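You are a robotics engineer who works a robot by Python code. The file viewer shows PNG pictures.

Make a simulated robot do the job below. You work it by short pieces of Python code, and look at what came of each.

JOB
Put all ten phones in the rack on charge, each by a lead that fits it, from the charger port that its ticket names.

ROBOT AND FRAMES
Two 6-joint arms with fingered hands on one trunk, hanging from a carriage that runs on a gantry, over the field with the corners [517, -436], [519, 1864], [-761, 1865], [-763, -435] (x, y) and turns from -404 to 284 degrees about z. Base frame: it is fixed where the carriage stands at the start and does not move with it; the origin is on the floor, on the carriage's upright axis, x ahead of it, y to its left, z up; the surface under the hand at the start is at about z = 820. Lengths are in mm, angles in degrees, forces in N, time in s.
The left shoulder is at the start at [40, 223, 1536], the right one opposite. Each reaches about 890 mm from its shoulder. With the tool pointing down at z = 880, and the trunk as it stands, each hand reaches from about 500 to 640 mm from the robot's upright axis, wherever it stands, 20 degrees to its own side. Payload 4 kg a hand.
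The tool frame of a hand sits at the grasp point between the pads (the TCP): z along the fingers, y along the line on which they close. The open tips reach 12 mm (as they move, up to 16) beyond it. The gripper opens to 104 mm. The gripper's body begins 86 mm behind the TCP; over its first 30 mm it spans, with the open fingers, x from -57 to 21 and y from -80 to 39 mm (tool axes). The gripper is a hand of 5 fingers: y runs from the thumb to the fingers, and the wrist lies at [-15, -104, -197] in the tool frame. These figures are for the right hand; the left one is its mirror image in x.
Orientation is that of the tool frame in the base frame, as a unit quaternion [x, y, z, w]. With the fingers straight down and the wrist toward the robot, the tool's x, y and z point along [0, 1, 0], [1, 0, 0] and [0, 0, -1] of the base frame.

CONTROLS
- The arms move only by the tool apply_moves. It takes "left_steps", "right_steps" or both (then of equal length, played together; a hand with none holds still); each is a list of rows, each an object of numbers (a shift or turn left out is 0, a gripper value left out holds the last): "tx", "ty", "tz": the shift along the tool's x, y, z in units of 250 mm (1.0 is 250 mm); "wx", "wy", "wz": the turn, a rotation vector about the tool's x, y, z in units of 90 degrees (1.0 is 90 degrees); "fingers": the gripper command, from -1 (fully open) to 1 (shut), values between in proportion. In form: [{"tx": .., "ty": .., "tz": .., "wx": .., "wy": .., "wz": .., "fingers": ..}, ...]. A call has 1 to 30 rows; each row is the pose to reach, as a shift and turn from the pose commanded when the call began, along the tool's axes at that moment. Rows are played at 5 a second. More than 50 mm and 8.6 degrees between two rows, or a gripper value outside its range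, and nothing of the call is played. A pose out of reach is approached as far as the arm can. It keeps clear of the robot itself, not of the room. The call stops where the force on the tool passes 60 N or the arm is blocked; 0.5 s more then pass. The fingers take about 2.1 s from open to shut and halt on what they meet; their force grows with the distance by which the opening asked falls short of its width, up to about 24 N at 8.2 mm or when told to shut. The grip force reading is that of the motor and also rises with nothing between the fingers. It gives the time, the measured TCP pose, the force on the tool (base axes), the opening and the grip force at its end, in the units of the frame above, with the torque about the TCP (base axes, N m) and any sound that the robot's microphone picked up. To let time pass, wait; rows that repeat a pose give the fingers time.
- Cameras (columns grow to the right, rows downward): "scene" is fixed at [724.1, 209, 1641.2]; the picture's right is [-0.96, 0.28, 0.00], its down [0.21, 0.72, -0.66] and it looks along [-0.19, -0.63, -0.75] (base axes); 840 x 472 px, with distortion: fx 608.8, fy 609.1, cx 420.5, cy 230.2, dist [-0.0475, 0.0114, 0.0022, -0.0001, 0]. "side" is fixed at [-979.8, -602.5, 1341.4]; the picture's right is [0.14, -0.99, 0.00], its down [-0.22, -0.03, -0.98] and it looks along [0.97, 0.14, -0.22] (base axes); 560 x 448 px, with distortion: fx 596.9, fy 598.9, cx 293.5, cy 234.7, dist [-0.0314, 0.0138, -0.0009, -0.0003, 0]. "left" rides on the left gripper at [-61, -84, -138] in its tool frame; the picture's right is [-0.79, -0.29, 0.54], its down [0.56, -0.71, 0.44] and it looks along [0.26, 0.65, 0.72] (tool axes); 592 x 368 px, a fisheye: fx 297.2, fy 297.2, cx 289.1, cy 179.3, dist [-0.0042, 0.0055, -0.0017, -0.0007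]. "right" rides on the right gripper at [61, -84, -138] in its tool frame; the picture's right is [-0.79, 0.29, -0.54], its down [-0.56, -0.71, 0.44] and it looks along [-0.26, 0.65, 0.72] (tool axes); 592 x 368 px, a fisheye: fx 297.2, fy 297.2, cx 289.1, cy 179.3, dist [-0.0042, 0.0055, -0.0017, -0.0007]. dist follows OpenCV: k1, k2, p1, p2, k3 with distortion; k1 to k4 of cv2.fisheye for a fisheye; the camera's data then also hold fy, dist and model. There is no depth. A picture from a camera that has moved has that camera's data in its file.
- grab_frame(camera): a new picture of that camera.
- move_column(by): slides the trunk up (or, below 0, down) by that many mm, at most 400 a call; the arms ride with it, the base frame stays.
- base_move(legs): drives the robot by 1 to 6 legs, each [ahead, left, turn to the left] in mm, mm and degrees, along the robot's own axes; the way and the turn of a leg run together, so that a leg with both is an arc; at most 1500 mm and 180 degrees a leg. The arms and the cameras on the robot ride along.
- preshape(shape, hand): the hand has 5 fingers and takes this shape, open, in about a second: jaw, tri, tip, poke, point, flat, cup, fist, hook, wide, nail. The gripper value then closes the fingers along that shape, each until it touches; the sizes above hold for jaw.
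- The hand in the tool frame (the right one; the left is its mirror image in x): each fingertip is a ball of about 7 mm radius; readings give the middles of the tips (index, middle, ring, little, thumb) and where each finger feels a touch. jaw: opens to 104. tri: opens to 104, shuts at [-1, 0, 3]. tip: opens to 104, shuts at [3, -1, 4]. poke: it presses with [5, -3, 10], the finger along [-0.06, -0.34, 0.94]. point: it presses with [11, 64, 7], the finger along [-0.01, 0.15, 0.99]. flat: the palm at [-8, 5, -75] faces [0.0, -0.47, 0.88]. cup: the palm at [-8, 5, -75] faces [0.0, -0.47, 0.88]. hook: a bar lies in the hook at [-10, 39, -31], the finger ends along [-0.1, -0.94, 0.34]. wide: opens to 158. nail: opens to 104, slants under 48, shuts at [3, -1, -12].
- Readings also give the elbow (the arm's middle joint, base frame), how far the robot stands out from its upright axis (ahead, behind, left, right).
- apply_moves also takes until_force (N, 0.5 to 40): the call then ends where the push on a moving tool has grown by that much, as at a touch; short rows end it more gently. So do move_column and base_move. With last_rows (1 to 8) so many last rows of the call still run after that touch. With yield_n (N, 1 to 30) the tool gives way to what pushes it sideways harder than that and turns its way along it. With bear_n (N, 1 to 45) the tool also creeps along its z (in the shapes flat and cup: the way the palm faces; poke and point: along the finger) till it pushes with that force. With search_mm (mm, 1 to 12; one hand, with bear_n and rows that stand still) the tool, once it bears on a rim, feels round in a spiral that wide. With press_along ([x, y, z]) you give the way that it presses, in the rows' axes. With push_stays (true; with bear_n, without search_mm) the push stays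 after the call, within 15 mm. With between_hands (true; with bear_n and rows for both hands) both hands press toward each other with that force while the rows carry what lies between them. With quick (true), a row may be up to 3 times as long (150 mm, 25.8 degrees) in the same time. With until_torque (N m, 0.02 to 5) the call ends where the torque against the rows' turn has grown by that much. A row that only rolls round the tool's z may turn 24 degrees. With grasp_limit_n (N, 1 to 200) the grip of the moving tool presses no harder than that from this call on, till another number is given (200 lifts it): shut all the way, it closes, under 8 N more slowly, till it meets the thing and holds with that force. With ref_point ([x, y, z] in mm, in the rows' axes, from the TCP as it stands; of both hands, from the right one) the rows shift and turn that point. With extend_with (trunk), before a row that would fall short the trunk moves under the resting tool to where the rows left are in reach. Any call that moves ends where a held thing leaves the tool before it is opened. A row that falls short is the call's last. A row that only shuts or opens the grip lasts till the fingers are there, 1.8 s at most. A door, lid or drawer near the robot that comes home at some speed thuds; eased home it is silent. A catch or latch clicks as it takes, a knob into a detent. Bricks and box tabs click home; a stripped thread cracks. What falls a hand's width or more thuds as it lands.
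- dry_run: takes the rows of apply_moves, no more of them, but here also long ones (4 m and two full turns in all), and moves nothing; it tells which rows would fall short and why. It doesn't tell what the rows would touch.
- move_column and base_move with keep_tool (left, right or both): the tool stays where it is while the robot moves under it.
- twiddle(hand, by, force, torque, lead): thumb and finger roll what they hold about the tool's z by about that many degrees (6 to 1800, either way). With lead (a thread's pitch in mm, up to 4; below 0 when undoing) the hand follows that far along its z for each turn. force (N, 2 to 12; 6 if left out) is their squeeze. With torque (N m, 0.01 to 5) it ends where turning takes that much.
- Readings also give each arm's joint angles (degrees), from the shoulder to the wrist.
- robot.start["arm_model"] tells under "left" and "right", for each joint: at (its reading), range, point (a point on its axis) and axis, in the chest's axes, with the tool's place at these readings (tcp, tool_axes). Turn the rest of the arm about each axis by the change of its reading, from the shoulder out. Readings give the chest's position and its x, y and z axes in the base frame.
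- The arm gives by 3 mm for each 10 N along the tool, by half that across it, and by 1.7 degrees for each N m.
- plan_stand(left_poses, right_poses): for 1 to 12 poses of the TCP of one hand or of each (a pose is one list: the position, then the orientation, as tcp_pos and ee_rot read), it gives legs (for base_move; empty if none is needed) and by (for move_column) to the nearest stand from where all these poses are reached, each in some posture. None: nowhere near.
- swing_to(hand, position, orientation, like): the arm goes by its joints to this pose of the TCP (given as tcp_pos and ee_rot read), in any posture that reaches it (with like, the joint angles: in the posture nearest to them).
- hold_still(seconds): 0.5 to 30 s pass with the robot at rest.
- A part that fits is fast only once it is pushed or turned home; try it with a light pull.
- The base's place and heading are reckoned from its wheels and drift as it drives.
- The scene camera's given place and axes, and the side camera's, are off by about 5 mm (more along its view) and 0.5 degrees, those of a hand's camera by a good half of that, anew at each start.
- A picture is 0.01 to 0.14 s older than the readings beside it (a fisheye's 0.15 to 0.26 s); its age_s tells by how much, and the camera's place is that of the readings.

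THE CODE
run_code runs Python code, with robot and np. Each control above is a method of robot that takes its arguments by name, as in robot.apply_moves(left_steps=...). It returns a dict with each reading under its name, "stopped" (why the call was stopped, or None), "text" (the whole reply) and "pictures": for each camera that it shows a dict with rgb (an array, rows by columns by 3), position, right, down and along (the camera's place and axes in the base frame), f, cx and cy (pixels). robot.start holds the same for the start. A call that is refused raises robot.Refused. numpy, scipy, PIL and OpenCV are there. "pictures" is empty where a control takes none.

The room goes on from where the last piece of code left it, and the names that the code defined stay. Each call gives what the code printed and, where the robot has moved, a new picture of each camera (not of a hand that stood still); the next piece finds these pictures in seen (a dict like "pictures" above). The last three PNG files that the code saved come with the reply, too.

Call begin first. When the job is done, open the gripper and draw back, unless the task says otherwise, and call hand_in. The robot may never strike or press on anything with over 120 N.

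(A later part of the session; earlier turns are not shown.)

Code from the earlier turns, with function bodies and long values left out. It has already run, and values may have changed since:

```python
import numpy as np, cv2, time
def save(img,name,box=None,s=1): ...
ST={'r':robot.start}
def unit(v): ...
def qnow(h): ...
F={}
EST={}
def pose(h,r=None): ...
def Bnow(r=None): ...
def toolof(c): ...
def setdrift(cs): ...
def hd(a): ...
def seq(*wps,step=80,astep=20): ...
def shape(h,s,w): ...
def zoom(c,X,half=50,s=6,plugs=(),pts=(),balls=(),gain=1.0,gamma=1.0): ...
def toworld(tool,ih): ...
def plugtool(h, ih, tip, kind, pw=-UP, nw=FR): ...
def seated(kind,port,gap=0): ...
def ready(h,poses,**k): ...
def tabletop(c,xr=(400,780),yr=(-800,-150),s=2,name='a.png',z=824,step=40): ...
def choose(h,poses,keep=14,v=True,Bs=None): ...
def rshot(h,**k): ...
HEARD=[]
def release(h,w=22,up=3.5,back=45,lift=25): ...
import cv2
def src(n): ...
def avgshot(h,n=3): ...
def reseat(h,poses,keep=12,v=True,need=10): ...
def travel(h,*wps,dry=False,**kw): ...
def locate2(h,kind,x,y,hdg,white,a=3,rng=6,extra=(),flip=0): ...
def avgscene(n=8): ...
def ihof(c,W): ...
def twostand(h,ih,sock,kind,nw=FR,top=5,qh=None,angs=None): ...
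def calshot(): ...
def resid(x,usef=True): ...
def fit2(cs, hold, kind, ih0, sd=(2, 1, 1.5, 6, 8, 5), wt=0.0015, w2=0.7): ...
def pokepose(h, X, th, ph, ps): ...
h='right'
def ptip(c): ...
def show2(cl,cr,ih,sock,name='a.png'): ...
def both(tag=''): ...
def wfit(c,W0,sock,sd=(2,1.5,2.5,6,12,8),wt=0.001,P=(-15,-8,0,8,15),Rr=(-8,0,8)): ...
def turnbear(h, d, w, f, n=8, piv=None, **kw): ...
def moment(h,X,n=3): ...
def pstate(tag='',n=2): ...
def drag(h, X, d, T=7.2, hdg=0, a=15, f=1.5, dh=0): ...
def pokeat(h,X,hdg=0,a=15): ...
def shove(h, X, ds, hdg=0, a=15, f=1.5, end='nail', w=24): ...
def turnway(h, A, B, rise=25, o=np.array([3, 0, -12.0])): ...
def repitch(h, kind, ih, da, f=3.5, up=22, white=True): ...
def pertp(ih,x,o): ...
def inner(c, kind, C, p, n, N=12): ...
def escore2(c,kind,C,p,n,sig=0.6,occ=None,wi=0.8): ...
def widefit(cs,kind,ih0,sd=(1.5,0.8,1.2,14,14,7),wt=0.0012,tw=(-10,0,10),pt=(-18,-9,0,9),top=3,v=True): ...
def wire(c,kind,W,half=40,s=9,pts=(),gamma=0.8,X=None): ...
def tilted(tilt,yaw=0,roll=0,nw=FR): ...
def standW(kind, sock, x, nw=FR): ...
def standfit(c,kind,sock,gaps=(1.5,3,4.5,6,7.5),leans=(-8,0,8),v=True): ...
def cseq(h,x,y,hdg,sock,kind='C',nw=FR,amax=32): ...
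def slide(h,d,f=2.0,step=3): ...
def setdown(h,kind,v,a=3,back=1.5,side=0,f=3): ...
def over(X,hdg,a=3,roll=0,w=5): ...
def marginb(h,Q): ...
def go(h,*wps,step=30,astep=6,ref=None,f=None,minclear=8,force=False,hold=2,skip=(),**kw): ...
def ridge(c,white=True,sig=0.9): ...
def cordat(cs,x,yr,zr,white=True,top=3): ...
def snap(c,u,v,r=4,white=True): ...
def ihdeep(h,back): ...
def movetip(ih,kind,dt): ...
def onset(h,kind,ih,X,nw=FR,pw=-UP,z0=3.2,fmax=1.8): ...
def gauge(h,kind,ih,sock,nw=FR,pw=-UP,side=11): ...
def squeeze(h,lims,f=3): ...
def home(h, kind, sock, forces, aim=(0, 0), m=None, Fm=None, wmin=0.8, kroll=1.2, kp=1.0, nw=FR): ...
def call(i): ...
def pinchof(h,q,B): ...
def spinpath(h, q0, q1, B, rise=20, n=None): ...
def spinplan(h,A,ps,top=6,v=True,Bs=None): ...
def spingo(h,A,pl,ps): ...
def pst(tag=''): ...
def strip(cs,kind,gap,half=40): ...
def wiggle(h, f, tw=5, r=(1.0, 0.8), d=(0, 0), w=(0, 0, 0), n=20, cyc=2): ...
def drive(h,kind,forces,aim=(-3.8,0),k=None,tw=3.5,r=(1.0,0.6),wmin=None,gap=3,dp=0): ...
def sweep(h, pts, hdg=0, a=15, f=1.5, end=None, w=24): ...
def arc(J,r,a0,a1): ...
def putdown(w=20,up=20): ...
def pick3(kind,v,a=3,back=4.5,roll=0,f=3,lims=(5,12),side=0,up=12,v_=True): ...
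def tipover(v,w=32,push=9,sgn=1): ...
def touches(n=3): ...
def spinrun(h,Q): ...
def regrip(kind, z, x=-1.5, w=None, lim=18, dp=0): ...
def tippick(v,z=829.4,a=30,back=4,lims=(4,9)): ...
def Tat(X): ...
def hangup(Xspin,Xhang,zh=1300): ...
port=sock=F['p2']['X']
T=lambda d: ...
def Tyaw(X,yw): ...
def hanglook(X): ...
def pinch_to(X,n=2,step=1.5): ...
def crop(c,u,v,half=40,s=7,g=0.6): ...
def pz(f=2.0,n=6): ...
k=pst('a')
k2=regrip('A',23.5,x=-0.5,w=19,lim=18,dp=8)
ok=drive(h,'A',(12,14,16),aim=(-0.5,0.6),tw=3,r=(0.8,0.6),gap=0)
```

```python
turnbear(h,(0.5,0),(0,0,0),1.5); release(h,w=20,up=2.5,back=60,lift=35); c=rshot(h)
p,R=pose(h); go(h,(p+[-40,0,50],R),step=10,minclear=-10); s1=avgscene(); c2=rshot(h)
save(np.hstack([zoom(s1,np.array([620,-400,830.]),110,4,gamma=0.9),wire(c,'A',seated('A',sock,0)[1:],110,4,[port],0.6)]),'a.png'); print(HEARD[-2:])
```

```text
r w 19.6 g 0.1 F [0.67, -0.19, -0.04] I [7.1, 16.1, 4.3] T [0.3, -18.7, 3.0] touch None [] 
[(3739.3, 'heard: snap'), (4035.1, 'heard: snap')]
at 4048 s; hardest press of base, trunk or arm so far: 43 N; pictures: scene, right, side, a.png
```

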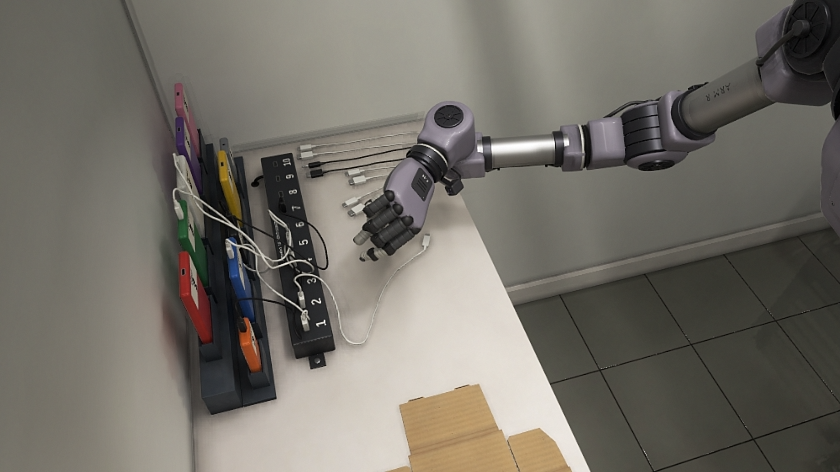

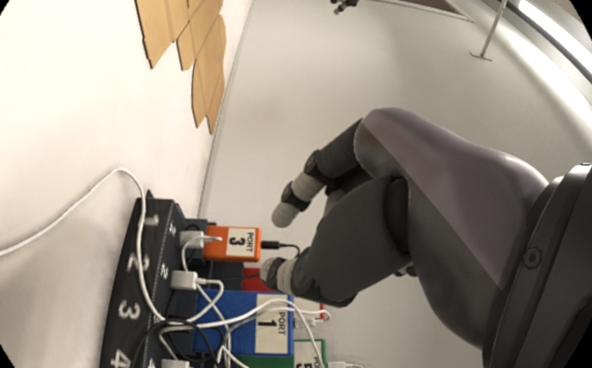

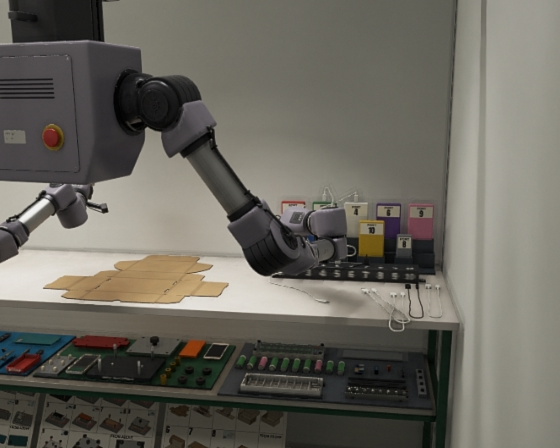

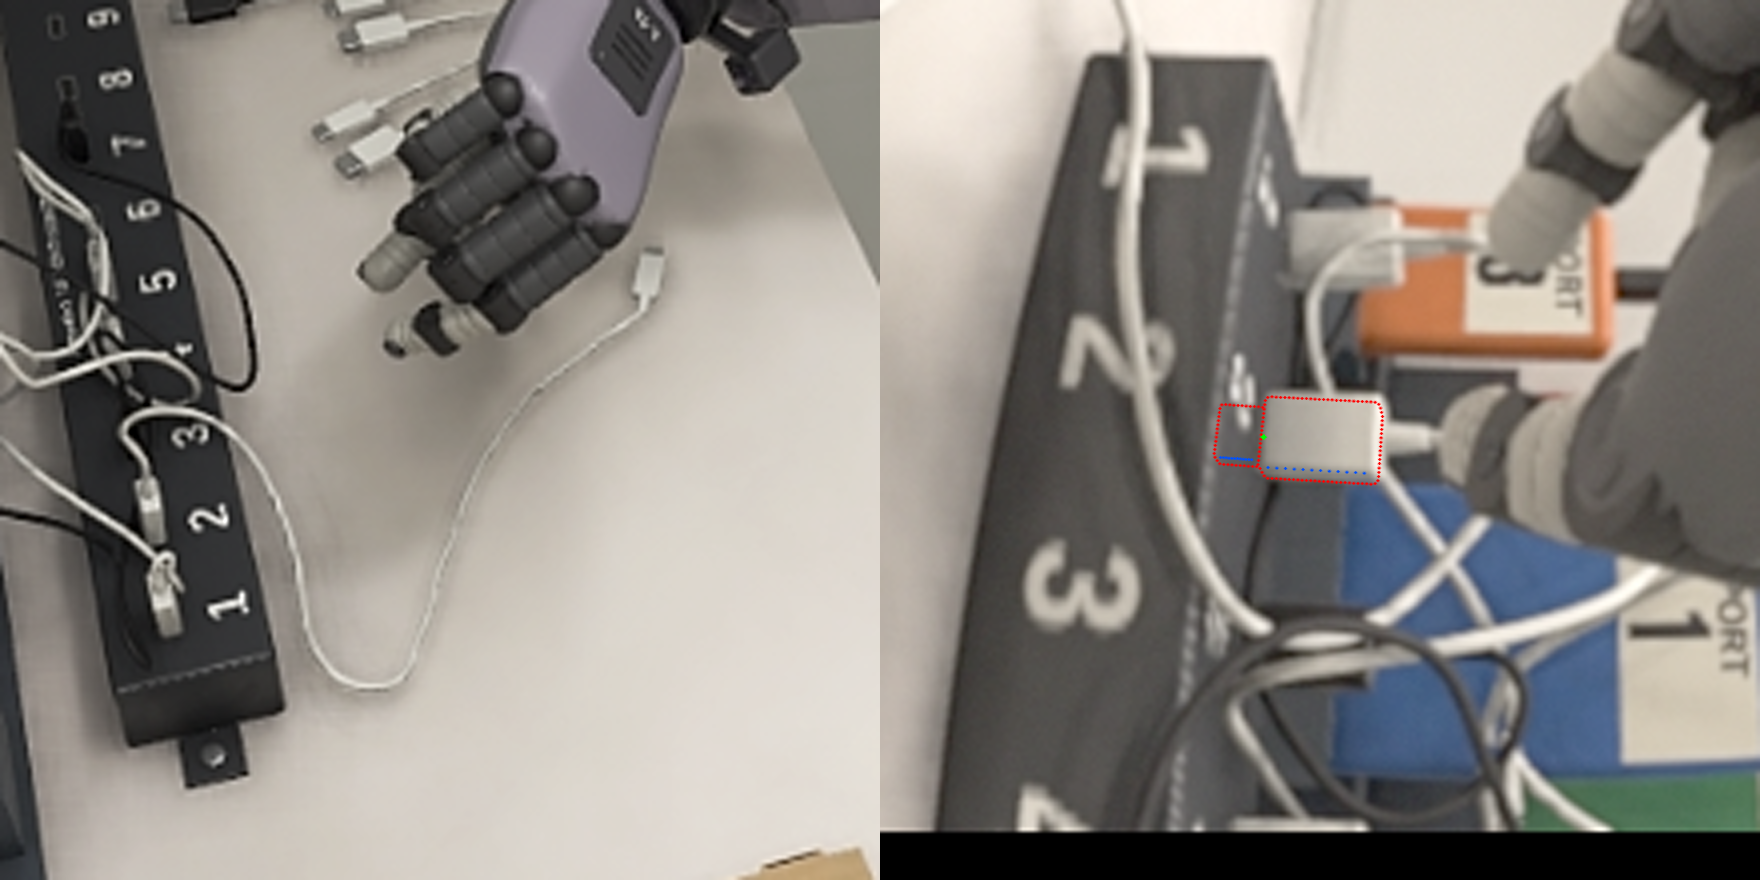

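```python
import re
idx=[i for i in range(330,400) if "pick3('C'" in call(i)]; print(idx)
i0=idx[-1]
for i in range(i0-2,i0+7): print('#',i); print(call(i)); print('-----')
print(src('tabletop')); print(src('ortho'))
```

```text
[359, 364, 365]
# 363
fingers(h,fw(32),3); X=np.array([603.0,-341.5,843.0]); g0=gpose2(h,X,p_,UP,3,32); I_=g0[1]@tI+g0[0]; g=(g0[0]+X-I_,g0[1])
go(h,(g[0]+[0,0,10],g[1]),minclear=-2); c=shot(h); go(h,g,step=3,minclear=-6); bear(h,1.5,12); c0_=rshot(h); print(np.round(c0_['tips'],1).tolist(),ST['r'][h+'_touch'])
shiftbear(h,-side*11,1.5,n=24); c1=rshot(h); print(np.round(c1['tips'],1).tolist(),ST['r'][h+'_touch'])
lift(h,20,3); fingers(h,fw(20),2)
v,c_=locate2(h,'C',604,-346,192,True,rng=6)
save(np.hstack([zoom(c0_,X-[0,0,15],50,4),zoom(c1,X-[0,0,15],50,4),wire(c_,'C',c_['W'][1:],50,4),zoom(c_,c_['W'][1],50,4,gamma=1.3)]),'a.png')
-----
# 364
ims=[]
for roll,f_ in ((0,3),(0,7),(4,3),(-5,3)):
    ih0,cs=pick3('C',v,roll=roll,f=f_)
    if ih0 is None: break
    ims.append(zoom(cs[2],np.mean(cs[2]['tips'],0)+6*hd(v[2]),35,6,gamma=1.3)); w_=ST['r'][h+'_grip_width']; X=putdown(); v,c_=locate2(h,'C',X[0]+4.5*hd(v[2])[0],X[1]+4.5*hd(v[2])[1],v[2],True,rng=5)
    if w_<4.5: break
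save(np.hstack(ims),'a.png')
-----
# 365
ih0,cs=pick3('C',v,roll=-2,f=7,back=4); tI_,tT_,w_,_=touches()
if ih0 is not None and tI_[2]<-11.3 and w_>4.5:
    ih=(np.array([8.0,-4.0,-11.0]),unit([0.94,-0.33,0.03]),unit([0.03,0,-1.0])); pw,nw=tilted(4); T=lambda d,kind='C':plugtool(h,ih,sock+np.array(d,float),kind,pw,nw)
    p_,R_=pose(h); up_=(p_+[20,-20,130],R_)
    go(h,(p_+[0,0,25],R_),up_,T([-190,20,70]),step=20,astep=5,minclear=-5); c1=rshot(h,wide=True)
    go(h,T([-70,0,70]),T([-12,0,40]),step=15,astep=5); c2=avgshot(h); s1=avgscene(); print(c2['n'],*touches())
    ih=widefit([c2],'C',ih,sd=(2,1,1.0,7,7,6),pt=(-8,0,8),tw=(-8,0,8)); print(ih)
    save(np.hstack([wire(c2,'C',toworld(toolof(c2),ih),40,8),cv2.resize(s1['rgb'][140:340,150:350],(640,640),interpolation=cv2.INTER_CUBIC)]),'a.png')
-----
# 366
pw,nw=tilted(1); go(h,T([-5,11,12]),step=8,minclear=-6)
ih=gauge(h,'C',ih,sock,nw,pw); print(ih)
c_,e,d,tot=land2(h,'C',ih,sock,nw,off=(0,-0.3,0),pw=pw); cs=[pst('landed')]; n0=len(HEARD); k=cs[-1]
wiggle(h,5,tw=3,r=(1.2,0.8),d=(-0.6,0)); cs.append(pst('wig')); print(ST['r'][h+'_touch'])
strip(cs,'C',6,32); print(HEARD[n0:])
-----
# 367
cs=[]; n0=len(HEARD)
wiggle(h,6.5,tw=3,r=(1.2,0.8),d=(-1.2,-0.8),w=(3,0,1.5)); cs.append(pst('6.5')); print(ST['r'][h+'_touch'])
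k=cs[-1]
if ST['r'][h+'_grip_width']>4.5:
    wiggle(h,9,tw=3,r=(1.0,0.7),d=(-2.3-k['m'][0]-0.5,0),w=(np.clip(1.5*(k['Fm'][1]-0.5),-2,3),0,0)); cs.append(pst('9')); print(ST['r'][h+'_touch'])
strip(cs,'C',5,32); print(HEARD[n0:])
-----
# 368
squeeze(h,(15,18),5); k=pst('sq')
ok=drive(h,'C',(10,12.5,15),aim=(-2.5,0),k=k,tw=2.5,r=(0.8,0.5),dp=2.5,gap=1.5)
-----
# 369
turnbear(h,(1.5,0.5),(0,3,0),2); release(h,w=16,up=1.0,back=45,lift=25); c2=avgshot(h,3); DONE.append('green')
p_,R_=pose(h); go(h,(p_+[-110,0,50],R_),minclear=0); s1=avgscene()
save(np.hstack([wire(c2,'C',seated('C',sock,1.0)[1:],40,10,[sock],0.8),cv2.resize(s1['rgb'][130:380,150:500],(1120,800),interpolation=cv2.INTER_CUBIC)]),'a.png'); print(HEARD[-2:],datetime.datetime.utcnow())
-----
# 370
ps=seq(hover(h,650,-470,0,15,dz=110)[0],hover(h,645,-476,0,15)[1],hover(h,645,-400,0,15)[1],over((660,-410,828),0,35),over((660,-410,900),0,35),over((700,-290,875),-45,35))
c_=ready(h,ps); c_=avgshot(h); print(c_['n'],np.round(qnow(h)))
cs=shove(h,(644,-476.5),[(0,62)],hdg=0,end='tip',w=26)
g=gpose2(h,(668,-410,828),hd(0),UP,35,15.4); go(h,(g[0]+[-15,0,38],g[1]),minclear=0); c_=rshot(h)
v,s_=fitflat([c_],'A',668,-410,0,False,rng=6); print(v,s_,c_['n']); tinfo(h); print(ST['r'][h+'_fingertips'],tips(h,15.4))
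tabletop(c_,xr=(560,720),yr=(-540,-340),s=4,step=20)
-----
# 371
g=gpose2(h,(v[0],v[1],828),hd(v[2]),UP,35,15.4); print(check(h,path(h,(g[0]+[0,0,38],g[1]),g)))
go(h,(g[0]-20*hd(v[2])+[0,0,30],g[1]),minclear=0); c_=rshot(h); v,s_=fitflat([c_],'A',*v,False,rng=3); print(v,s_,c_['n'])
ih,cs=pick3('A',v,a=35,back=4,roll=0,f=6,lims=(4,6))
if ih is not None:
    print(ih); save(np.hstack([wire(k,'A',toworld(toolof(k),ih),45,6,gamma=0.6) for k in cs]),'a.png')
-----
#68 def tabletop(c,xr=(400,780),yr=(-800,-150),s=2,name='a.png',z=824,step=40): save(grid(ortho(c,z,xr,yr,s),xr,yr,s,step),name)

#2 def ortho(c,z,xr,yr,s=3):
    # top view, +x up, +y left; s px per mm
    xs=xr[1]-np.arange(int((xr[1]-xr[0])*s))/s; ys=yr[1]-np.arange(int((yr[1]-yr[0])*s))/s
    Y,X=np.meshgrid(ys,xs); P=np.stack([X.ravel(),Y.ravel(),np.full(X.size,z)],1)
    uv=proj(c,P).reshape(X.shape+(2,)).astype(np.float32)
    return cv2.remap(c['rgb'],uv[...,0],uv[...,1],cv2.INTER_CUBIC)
at 4048 s; hardest press of base, trunk or arm so far: 43 N; pictures: none, as the robot has not moved
```

```python
tabletop(s1,xr=(420,720),yr=(-600,-260),s=3,step=20); print(Bnow(),np.round(qnow(h))); 
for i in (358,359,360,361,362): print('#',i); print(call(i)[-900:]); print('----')
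```

```text
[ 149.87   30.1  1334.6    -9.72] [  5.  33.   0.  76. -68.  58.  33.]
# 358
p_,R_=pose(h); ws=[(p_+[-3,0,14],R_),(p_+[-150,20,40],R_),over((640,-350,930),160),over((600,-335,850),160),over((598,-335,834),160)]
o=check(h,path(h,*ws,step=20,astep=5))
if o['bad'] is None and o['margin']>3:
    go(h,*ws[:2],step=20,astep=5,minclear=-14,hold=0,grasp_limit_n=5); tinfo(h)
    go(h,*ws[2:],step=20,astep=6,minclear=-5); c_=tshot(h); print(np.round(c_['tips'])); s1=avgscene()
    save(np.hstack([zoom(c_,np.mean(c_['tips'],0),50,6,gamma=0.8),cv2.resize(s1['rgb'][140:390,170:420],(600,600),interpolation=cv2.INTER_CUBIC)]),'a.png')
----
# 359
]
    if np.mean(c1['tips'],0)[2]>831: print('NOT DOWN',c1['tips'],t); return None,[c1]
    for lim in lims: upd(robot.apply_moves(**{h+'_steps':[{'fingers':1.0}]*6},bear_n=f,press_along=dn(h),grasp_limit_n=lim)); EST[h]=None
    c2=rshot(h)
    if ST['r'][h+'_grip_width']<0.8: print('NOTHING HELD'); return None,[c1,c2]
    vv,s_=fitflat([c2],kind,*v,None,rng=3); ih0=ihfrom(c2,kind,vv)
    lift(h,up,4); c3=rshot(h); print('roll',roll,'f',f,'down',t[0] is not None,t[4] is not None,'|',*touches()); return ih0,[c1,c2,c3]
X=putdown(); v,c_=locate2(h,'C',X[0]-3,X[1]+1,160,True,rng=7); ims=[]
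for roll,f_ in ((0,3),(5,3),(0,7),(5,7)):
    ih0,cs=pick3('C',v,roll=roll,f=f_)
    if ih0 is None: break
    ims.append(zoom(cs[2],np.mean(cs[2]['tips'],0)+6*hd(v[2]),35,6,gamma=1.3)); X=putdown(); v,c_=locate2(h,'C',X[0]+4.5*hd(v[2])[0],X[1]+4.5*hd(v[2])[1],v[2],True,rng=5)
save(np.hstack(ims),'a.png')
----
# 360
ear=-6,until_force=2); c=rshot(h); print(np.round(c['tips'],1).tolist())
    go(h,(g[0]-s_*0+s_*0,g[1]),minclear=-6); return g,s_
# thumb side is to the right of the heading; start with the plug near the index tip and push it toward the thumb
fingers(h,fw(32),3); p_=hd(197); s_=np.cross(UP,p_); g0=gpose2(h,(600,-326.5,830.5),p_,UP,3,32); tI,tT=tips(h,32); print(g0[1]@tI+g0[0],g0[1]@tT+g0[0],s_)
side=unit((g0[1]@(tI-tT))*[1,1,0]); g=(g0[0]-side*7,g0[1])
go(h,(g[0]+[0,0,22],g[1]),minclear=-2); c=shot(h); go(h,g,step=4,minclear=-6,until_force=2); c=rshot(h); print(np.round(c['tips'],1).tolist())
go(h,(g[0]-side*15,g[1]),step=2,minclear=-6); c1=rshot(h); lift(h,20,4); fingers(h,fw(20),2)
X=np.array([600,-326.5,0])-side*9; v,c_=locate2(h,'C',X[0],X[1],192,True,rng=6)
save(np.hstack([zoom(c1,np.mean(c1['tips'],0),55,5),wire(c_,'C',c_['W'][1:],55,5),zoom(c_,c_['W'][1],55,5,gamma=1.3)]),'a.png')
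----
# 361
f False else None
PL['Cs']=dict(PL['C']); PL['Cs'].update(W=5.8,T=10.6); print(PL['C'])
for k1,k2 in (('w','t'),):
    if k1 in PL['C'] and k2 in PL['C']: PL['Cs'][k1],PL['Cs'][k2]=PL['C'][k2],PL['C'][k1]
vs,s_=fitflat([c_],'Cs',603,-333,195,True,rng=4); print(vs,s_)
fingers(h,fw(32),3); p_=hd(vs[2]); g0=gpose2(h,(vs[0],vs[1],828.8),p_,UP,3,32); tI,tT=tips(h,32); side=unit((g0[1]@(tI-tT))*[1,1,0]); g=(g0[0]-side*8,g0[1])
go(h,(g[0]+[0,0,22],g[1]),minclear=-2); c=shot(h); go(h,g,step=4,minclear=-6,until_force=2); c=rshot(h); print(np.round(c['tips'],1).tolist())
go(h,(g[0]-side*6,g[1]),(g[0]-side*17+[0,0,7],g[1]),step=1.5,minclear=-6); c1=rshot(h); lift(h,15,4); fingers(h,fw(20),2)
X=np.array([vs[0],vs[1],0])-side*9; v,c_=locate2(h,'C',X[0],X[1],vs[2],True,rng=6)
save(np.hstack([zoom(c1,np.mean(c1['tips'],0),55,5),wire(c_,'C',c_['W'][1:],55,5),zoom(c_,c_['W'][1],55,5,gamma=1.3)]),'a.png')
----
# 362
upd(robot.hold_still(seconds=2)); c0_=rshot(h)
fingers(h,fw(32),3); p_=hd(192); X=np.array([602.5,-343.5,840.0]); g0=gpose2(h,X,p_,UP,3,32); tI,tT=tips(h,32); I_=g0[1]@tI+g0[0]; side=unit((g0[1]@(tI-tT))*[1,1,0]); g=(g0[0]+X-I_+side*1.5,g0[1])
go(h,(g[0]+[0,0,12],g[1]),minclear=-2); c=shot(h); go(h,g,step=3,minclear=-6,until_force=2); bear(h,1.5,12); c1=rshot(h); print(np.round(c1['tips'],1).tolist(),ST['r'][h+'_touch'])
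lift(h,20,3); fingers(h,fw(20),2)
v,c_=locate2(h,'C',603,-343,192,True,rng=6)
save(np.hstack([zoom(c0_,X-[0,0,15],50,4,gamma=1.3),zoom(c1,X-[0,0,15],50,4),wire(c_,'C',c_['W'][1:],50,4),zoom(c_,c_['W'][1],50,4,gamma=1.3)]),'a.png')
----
at 4048 s; hardest press of base, trunk or arm so far: 43 N; pictures: a.png
```

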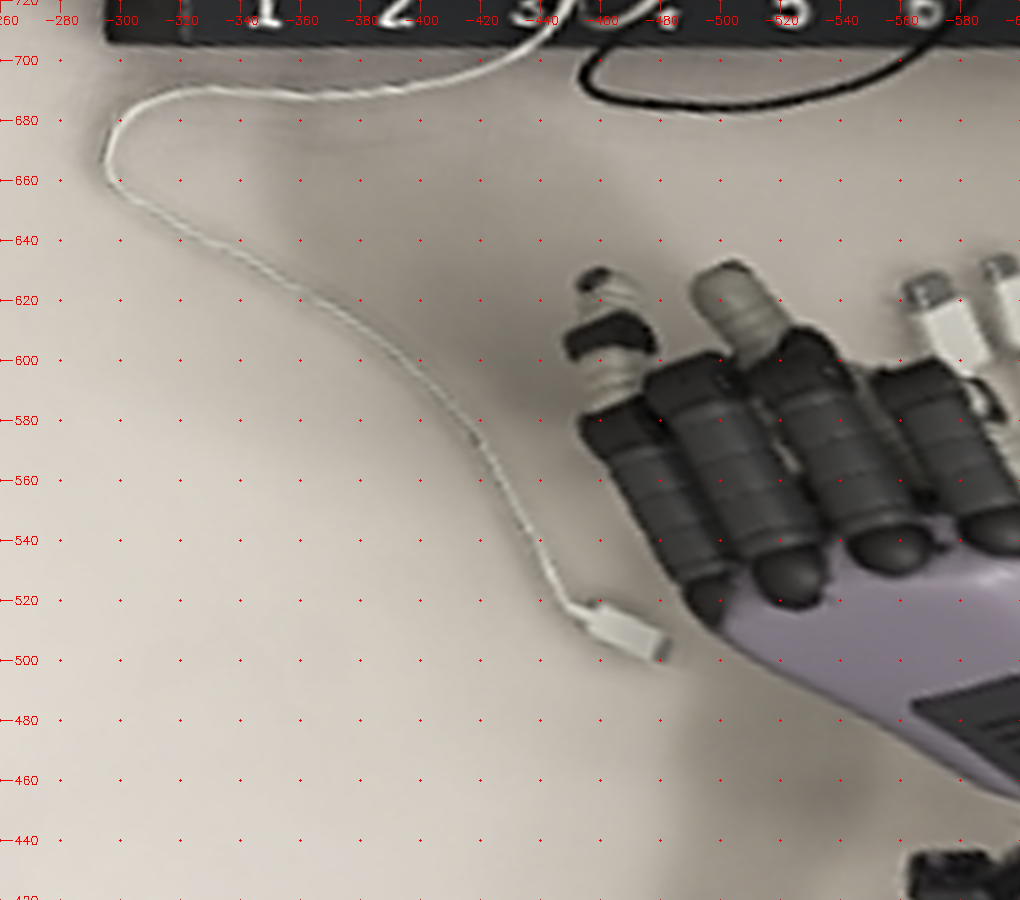

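```python
print(src('choose')); print(src('stands')); print(src('transit')); print(src('plan')); print(src('run'))
sock=F['s_red']['X']; IHC0=(np.array([8.0,-4.0,-11.0]),unit([0.94,-0.33,0.03]),unit([0.03,0,-1.0])); pw,nw=tilted(4); T=lambda d,kind='C':plugtool(h,IHC0,sock+np.array(d,float),kind,pw,nw)
for hdg in (241,225,200):
    ps=seq(over((520,-447,900),hdg),over((509,-467,828),hdg))
    try: print(hdg,choose(h,ps))
    except Exception as e: print(hdg,e)
```

```text
#71 def choose(h,poses,keep=14,v=True,Bs=None):
    q0=qnow(h); pen=lambda o:(0 if o[5][5]*q0[5]>0 else 6)
    cur=stands(h,poses,Bnow()[None],np.vstack([q0[None],seedsfor(h)]),v=False); cur.sort(key=lambda o:-(min(o[0],25)-pen(o)))
    if cur and cur[0][0]>=keep: o=cur[0]
    else:
        out=stands(h,poses,GRID[h] if Bs is None else Bs,seedsfor(h),v=False); B0=Bnow()
        out.sort(key=lambda o:-(min(o[0],30)-pen(o)/2-np.linalg.norm(o[1][:3]-B0[:3])/150-abs(o[1][3]-B0[3])/20)); o=None
        for cand in out[:300]:
            if bodyclear(cand[1])>40 and tclear(other(h),STOW[other(h)],cand[1])>50: o=cand; break
        if o is None: raise RuntimeError('no stand (%d raw)'%len(out))
    if v: print('stand',round(o[0]),o[1],'margin',round(o[2]),'clear',round(o[3]),'q5',round(o[4]),np.round(o[5][JI]).astype(int),np.round(o[6][JI]).astype(int))
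    return o[1],o[5]

#19 def stands(h,poses,Bs,seeds,top=5,v=True):
    out=[]
    for s in seeds:
        idx=np.arange(len(Bs)); Q=np.repeat(np.array(s,float)[None],len(Bs),0); M=np.full(len(Bs),99.); C=np.full(len(Bs),999.); S5=np.full(len(Bs),99.); Q0=None
        for i,(p,R) in enumerate(poses):
            Qn,E=ikb(h,p,R,Bs[idx],Q,25 if i==0 else 10); ok=E<1.5
            if i>0: ok&=np.abs(Qn-Q).max(1)<60
            else: Q0=Qn.copy()
            M=np.minimum(M,marginb(h,Qn)); C=np.minimum(C,armclear(h,Qn,Bs[idx])); S5=np.minimum(S5,np.abs(Qn[:,5]))
            idx,Q,M,C,S5,Q0=idx[ok],Qn[ok],M[ok],C[ok],S5[ok],Q0[ok]
            if len(idx)==0: break
        for k in range(len(idx)): out.append((min(M[k],C[k]/2,S5[k]*1.5),Bs[idx[k]],M[k],C[k],S5[k],Q0[k],Q[k]))
    out.sort(key=lambda o:-o[0])
    if v:
        for o in out[:top]: print(round(o[0]),o[1],'margin',round(o[2]),'clear',round(o[3]),'q5',round(o[4]),np.round(o[5][JI]).astype(int),np.round(o[6][JI]).astype(int))
    return out

#71 def transit(h,B1,q1,minc=28,dry=False):
    B0=Bnow(); B1=np.array(B1,float); q0=qnow(h); q1=np.array(q1,float); oh=other(h); qo=qnow(oh); same=np.abs(B1-B0).max()<6
    def both(hh,q,B): return np.array([clearance(hh,*armspheres(hh,q,B),q,B)[0],tclear(hh,q,B)])
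    def jl(a,b,B): return np.min([both(h,a+(b-a)*s,B) for s in np.linspace(0,1,14)[1:]],0)
    cap=np.minimum(np.minimum(both(h,q0,B0),both(h,q1,B1)),[80,60]); w0,w1,wm=q0[4:],q1[4:],(q0[4:]+q1[4:])/2
    up=lambda q,d,e:np.array([q[0]+e,q[1],0,min(q[3]+d,136),*q[4:]])
    cands=[[q0],[q1]]+[[up(q,d,e)] for q in (q0,q1,(q0+q1)/2) for d,e in ((25,5),(25,-20),(45,-30))]
    for arm in ([-30,15,0,120],[-45,20,0,125],[-10,10,0,125],[-45,45,0,110]): cands+=[[np.array([*arm,*w0]),np.array([*arm,*w1])]]
    best=None
    for i,ms in enumerate(cands):
        if any(abs(m[5])<20 for m in ms) and i>1: continue
        a=jl(q0,ms[0],B0) if i else np.array([999.,999]); b=jl(ms[-1],q1,B1) if i!=1 else np.array([999.,999])
        if len(ms)>1: a=np.minimum(a,jl(ms[0],ms[1],B0))
        for tf in ((True,) if same else (True,False)):
            L=[] if same else bpath(B0,B1,tf)
            c=np.min([a,b]+[np.minimum(np.minimum(both(h,ms[-1],B),both(oh,qo,B)),bodyclear(B)) for B in L[1:]],0)
            s=np.minimum(c,cap).sum()-(0 if i<2 else 3*len(ms))
            if best is None or s>best[0]: best=(s,c,i,ms,tf)
    s,c,i,ms,tf=best; print('transit via',i,'clear',np.round(c),'cap',np.round(cap))
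    if c[0]<min(minc,cap[0]-4) or c[1]<min(5,cap[1]-10): raise RuntimeError('transit too close')
    if dry: return
    if i:
        for m in ms: jgo(h,m)
    if not same: goto_base(B1[0],B1[1],B1[3],B1[2],tf)
    if i!=1: jgo(h,q1)
    EST[h]=None

#157 def plan(h,ps,q,B,need=10,keep=12,v=True):
    # ps[0] is where the tool is; gives [(stand or None, turn first, poses)], the last posture and stand
    steps=[]; cur=ps[0]; ps=list(ps[1:])
    while ps:
        n=len(ps); hit=None
        for m in sorted({n,max(1,3*n//4),max(1,n//2),max(1,n//4),1},reverse=True):
            o=stands(h,ps[:m],B[None],[q],v=False)
            if o and o[0][0]>=keep and np.abs(o[0][5]-q).max()<45: hit=(None,None,o[0]); break
            out=[o for o in stands(h,[cur]+ps[:m],GRID[h],[q],v=False) if o[0]>=need]
            out.sort(key=lambda o:-(min(o[0],28)-np.linalg.norm(o[1][:3]-B[:3])/80-abs(o[1][3]-B[3])/10))
            for o in out[:25]:
                (mm,q_),tf=max([(trackq(h,*cur,q,B,o[1],tf),tf) for tf in (True,False)],key=lambda r:r[0][0])
                if mm>=min(8,marginb(h,q[None])[0]-1) and np.abs(q_-o[5]).max()<5: hit=(o[1],tf,o); break
            if hit: break
        if not hit: raise RuntimeError('plan stuck, %d left, q %s'%(n,np.round(q)))
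        steps.append((hit[0],hit[1],ps[:m])); cur=ps[m-1]; ps=ps[m:]; q=hit[2][6]; B=hit[2][1]
        if v: print('  stand',None if hit[0] is None else hit[0],'poses',m,'score',round(hit[2][0]),np.round(q[JI]).astype(int))
    return steps,q,B

#157 def run(h,steps,step=20,astep=5,minclear=0,**kw):
    for B,tf,ps in steps:
        if B is not None: goto_base(B[0],B[1],B[3],B[2],tf,keep_tool=h)
        r=go(h,*ps,step=step,astep=astep,minclear=minclear,**kw)
        if r['stopped']: raise RuntimeError('stopped '+str(r['stopped']))

stand 31 [ 200.  -20. 1440.   20.] margin 31 clear 192 q5 81 [-32  61  71 -83  81  35] [-20  50  53 -96  84  24]
241 (array([ 200.,  -20., 1440.,   20.]), array([-31.57,  61.28,   0.  ,  70.85, -83.48,  81.11,  35.2 ]))
stand 32 [ 150.  -20. 1390.   20.] margin 32 clear 179 q5 76 [-34  69  71 -67  76  46] [-20  56  55 -83  83  37]
225 (array([ 150.,  -20., 1390.,   20.]), array([-34.2 ,  69.45,   0.  ,  71.12, -67.04,  76.19,  45.89]))
stand 30 [ 150.   30. 1340.   10.] margin 30 clear 179 q5 79 [-21  69  68 -67  79  63] [-10  58  53 -81  85  54]
200 (array([ 150.,   30., 1340.,   10.]), array([-21.28,  69.45,   0.  ,  68.29, -66.64,  79.22,  62.92]))
at 4048 s; hardest press of base, trunk or arm so far: 43 N; pictures: none, as the robot has not moved
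```

```python
ps=seq(over((525,-440,930),241),over((509,-467,828),241),over((509,-467,900),241))
c_=ready(h,ps); shape(h,'nail',20); c_=avgshot(h); print(c_['n'],Bnow(),np.round(qnow(h)))
v,c_=locate2(h,'C',509,-467,241,True,rng=7)
save(np.hstack([wire(c_,'C',c_['W'][1:],50,7),zoom(c_,c_['W'][1],50,7,gamma=1.3)]),'a.png')
```

```text
stand 32 [ 200.  -70. 1440.   20.] margin 32 clear 137 q5 79 [-33  64  83 -83  79  47] [-33  61  77 -85  79  40]
transit via 3 clear [111. 104.] cap [80. 60.]
0 [ 197.29  -70.64 1441.5    19.28] [-30.  62.   0.  82. -86.  82.  47.]
flat [ 510.22 -466.3   245.87] 0.344 n 0
at 4065 s; hardest press of base, trunk or arm so far: 43 N; pictures: scene, right, left, side, a.png
```

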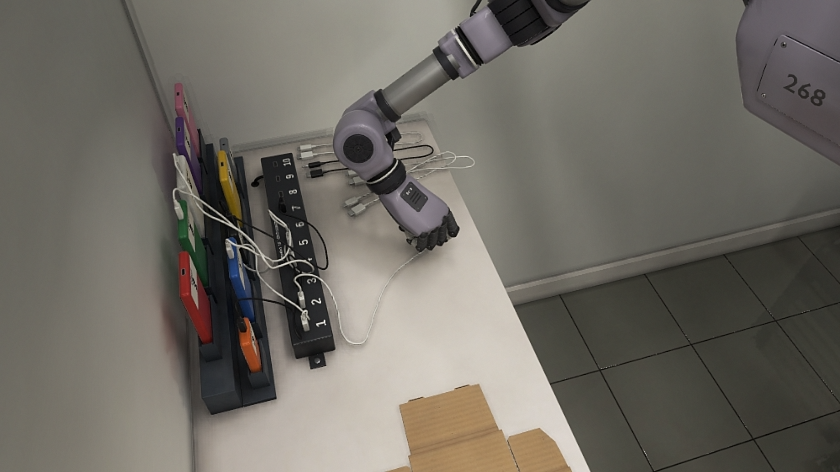

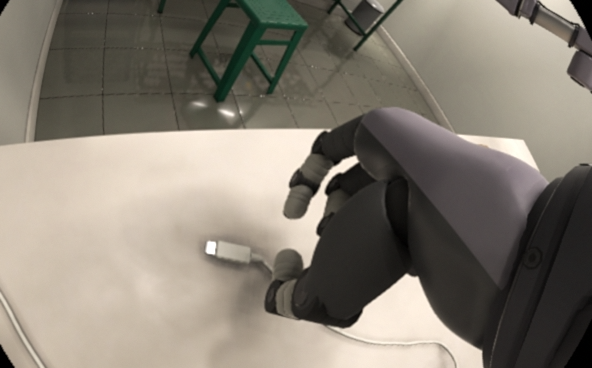

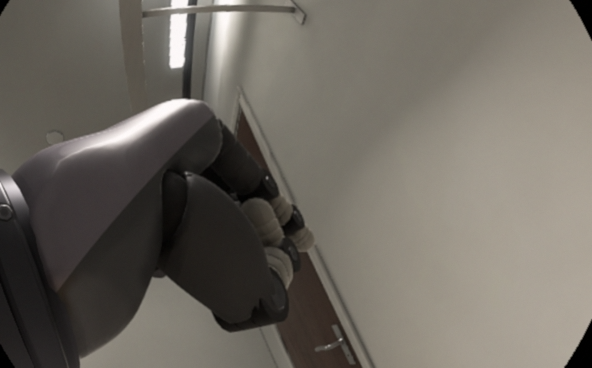

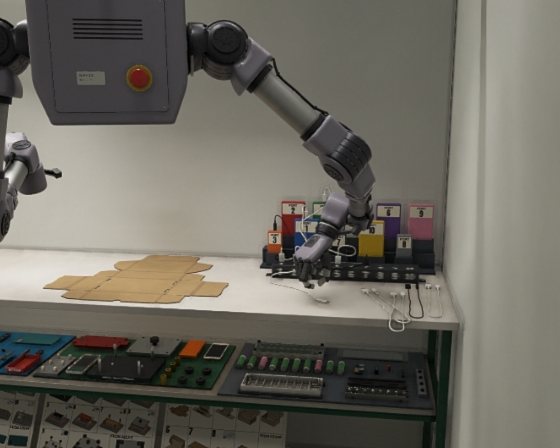

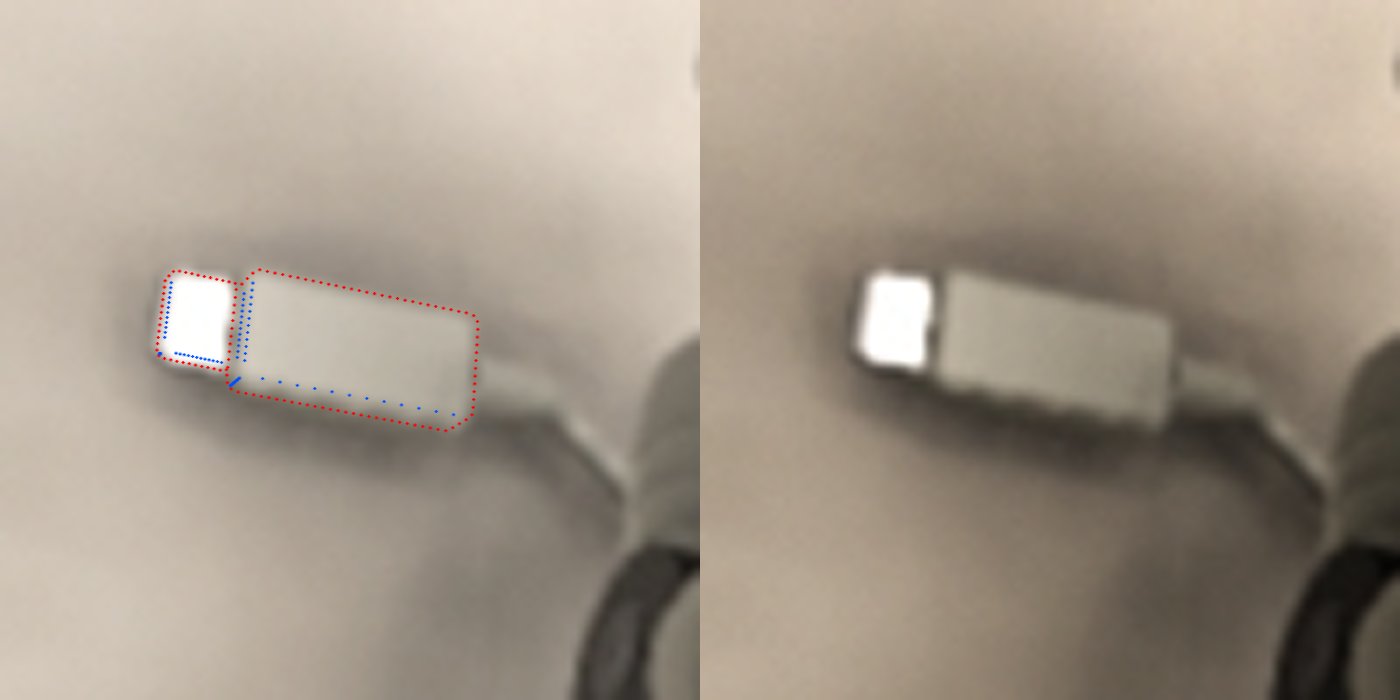

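```python
ih0,cs=pick3('C',v,roll=-2,f=7,back=4)
if ih0 is not None:
    print(ih0); c1=avgshot(h); ih=widefit([c1],'C',IHC0,sd=(2,1,1.0,7,7,6),pt=(-8,0,8),tw=(-8,0,8)); print(ih)
    save(np.hstack([wire(cs[1],'C',toworld(toolof(cs[1]),ih0),40,8),wire(c1,'C',toworld(toolof(c1),ih),40,8)]),'a.png')
```

```text
roll -2 f 7 down False True | [ 4.  2. -8.] [ 2.4 -8.9 -4.7] 3.1 [[5.9, 6.0, -12.3], [0.2, -11.5, -11.4]]
(array([ 9.03, -3.69, -9.72]), array([ 0.95, -0.29,  0.05]), array([ 0.06,  0.02, -1.  ]))
 wide [(0.237, [2.7, 2.0, -0.8, -13.8, 12.4, -4.5]), (0.236, [2.6, 2.0, -0.8, -10.2, 12.2, -5.0]), (0.227, [3.6, 1.9, -1.5, -8.7, 2.1, -2.1])]
(array([ 9.9 , -6.24, -9.12]), array([ 0.95, -0.23,  0.23]), array([ 0.16, -0.29, -0.94]))
at 4081 s; hardest press of base, trunk or arm so far: 43 N; pictures: scene, right, side, a.png
```

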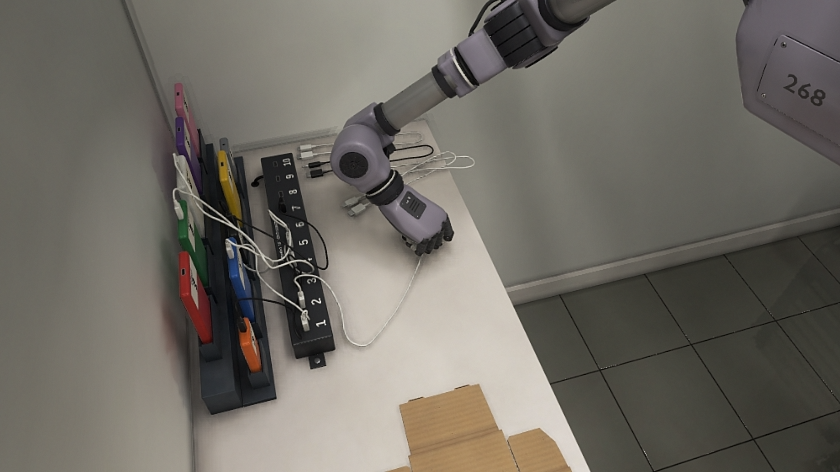

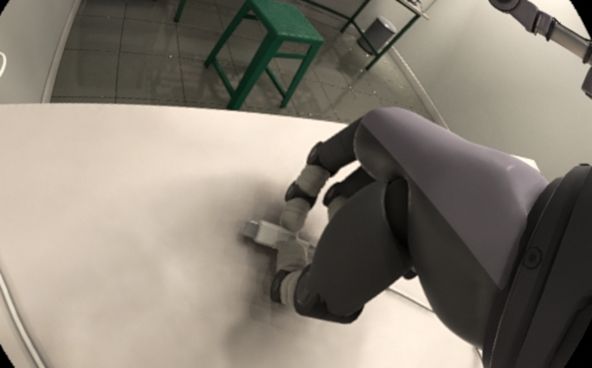

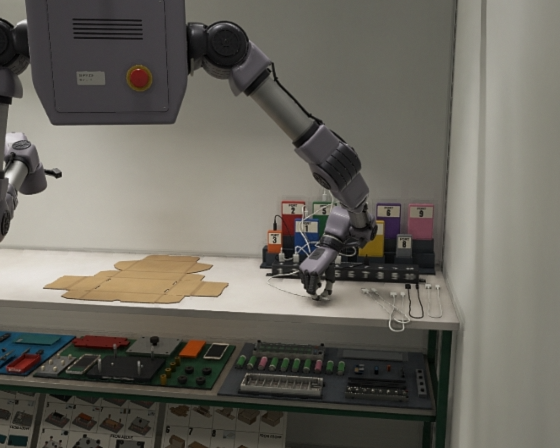

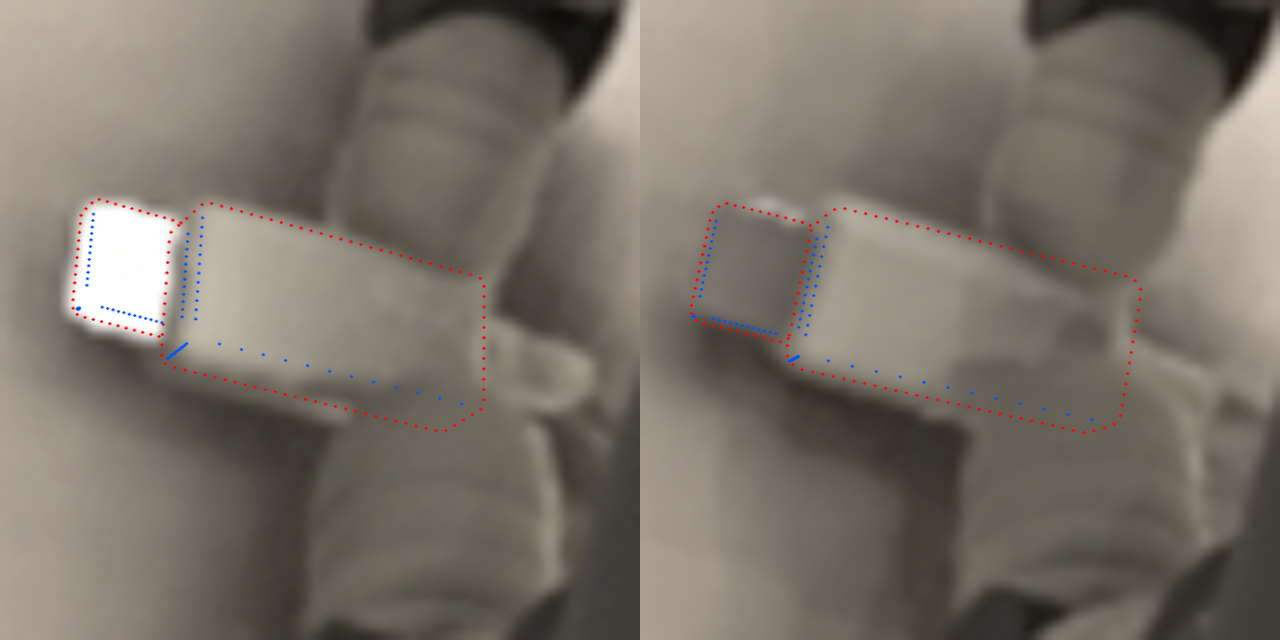

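```python
def goodC(): 
    tI_,tT_,w_,_=touches(); print('  grip',tI_,tT_,w_); return tI_ is not None and tI_[2]<-11.0 and w_>4.5
ims=[]
for roll,f_ in ((2,7),(0,7),(4,7),(2,4)):
    X=putdown(); v,c_=locate2(h,'C',X[0]+4*hd(v[2])[0],X[1]+4*hd(v[2])[1],v[2],True,rng=5); ims.append(wire(c_,'C',c_['W'][1:],35,4))
    ih0,cs=pick3('C',v,roll=roll,f=f_,back=4)
    if ih0 is None: break
    ims.append(zoom(cs[2],np.mean(cs[2]['tips'],0)+6*hd(v[2]),35,4,gamma=1.2))
    if goodC(): break
save(np.hstack(ims),'a.png')
```

```text
flat [ 509.68 -465.99  244.72] 0.369 n 0
roll 2 f 7 down True False | [  3.9   3.6 -11. ] [  2.3  -7.2 -13.1] 7.5 [[7.1, 8.6, -11.7], [0.4, -12.5, -14.8]]
  grip [ 3.7  3.6 -9.9] [  2.1  -7.9 -12.7] 7.6
flat [ 510.31 -467.41  243.74] 0.37 n 0
roll 0 f 7 down True True | [  5.1   6.  -10.9] [  1.   -5.6 -13.1] 9.3 [[7.0, 11.2, -13.4], [0.0, -11.0, -14.1]]
  grip [  4.5   6.2 -11.3] [  1.2  -6.  -13.1] 9.3
at 4128 s; hardest press of base, trunk or arm so far: 43 N; pictures: scene, right, side, a.png
```

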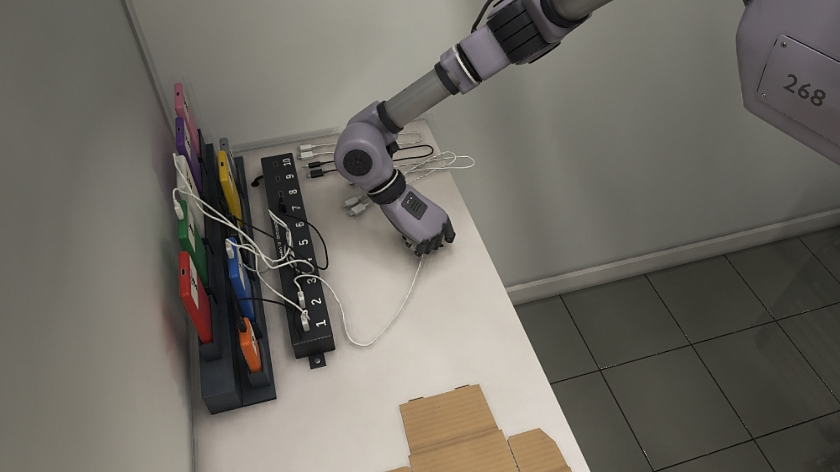

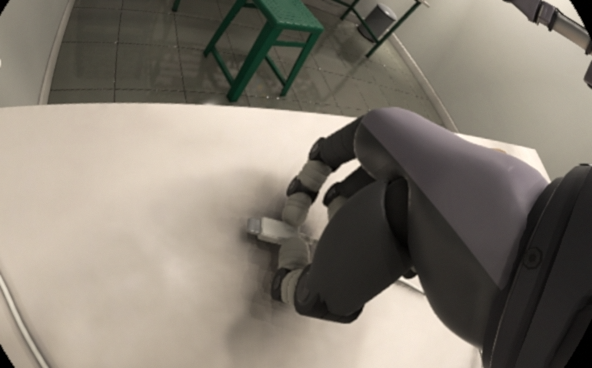

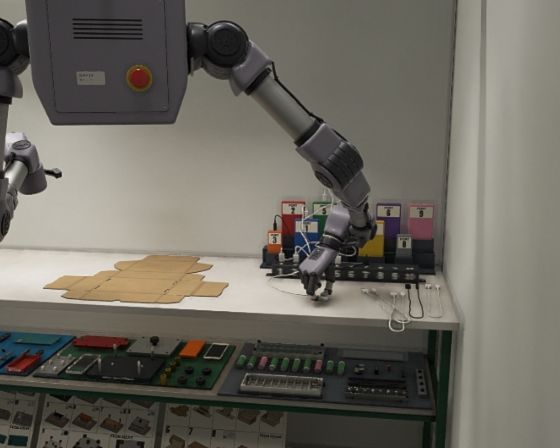

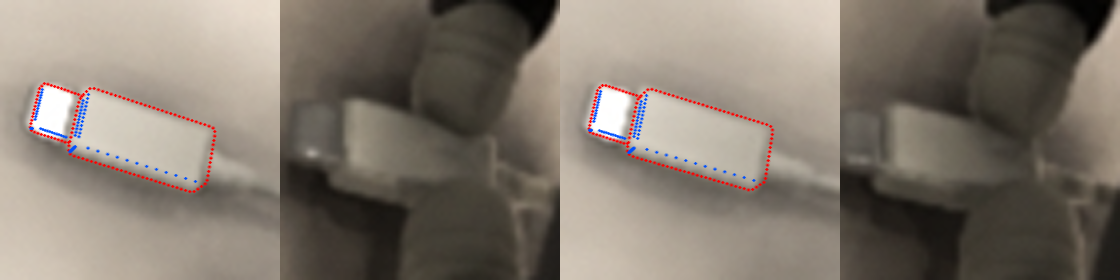

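```python
ih=IHC0; sock=F['s_red']['X']; pw,nw=tilted(4); T=lambda d,kind='C':plugtool(h,ih,sock+np.array(d,float),kind,pw,nw)
p_,R_=pose(h); ws=[(p_+[0,0,25],R_),over((545,-430,900),225),over((590,-360,970),185),T([-220,20,70])]
st=travel(h,*ws,dry=True)
```

```text
stand [ 200. -120. 1540.   10.] poses 12 score 23 [-25  12  93 -31  38 -32]
at 4128 s; hardest press of base, trunk or arm so far: 43 N; pictures: none, as the robot has not moved
```

```python
go(h,(p_+[0,0,25],R_),step=8,minclear=-9)
travel(h,*ws[1:],minclear=-5)
ps=seq(T([-220,20,70]),T([-70,0,70]),T([-12,0,40]),T([0,0,0]),T([0,0,-8]),T([-50,0,25])); reseat(h,ps,keep=20,need=18); EST[h]=None
c1=rshot(h,wide=True); print(c1['n'],Bnow())
if c1['n']>=5: setdrift([c1])
go(h,T([-110,0,70]),step=15,astep=5); c2=avgshot(h); s1=avgscene(); print(c2['n'],*touches())
ih=widefit([c2],'C',IHC0,sd=(2,1,1.0,7,7,6),pt=(-8,0,8),tw=(-8,0,8)); print(ih)
save(np.hstack([wire(c2,'C',toworld(toolof(c2),ih),40,8),cv2.resize(s1['rgb'][140:340,150:350],(640,640),interpolation=cv2.INTER_CUBIC)]),'a.png')
```

```text
stand [ 200.  -70. 1540.   10.] poses 11 score 28 [-27  20  92 -21  40 -35]
reseat 35 [ 200.  -70. 1490.   10.] way 35 [-31  24 104 -17  32 -34] [  3  21  63 -32  45 -22]
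21 [ 199.49  -70.34 1490.9    10.28]
drift yaw -0.57 at work [-3.03  0.77  0.  ]
11 [ 2.8  6.2 -7. ] [  2.1  -5.9 -10. ] 7.7 [[6.9, 7.8, -13.6], [1.5, -10.1, -13.1]]
 wide [(0.242, [3.4, -0.2, -1.3, 7.6, -0.3, -6.6]), (0.241, [3.6, 0.8, -0.4, -18.4, 9.9, -11.2]), (0.236, [3.9, 0.7, -0.4, -18.4, 6.9, -9.7])]
(array([11.4 , -4.48, -9.58]), array([ 0.97, -0.22,  0.03]), array([ 0.06,  0.13, -0.99]))
at 4148 s; hardest press of base, trunk or arm so far: 43 N; pictures: scene, right, left, side, a.png
```

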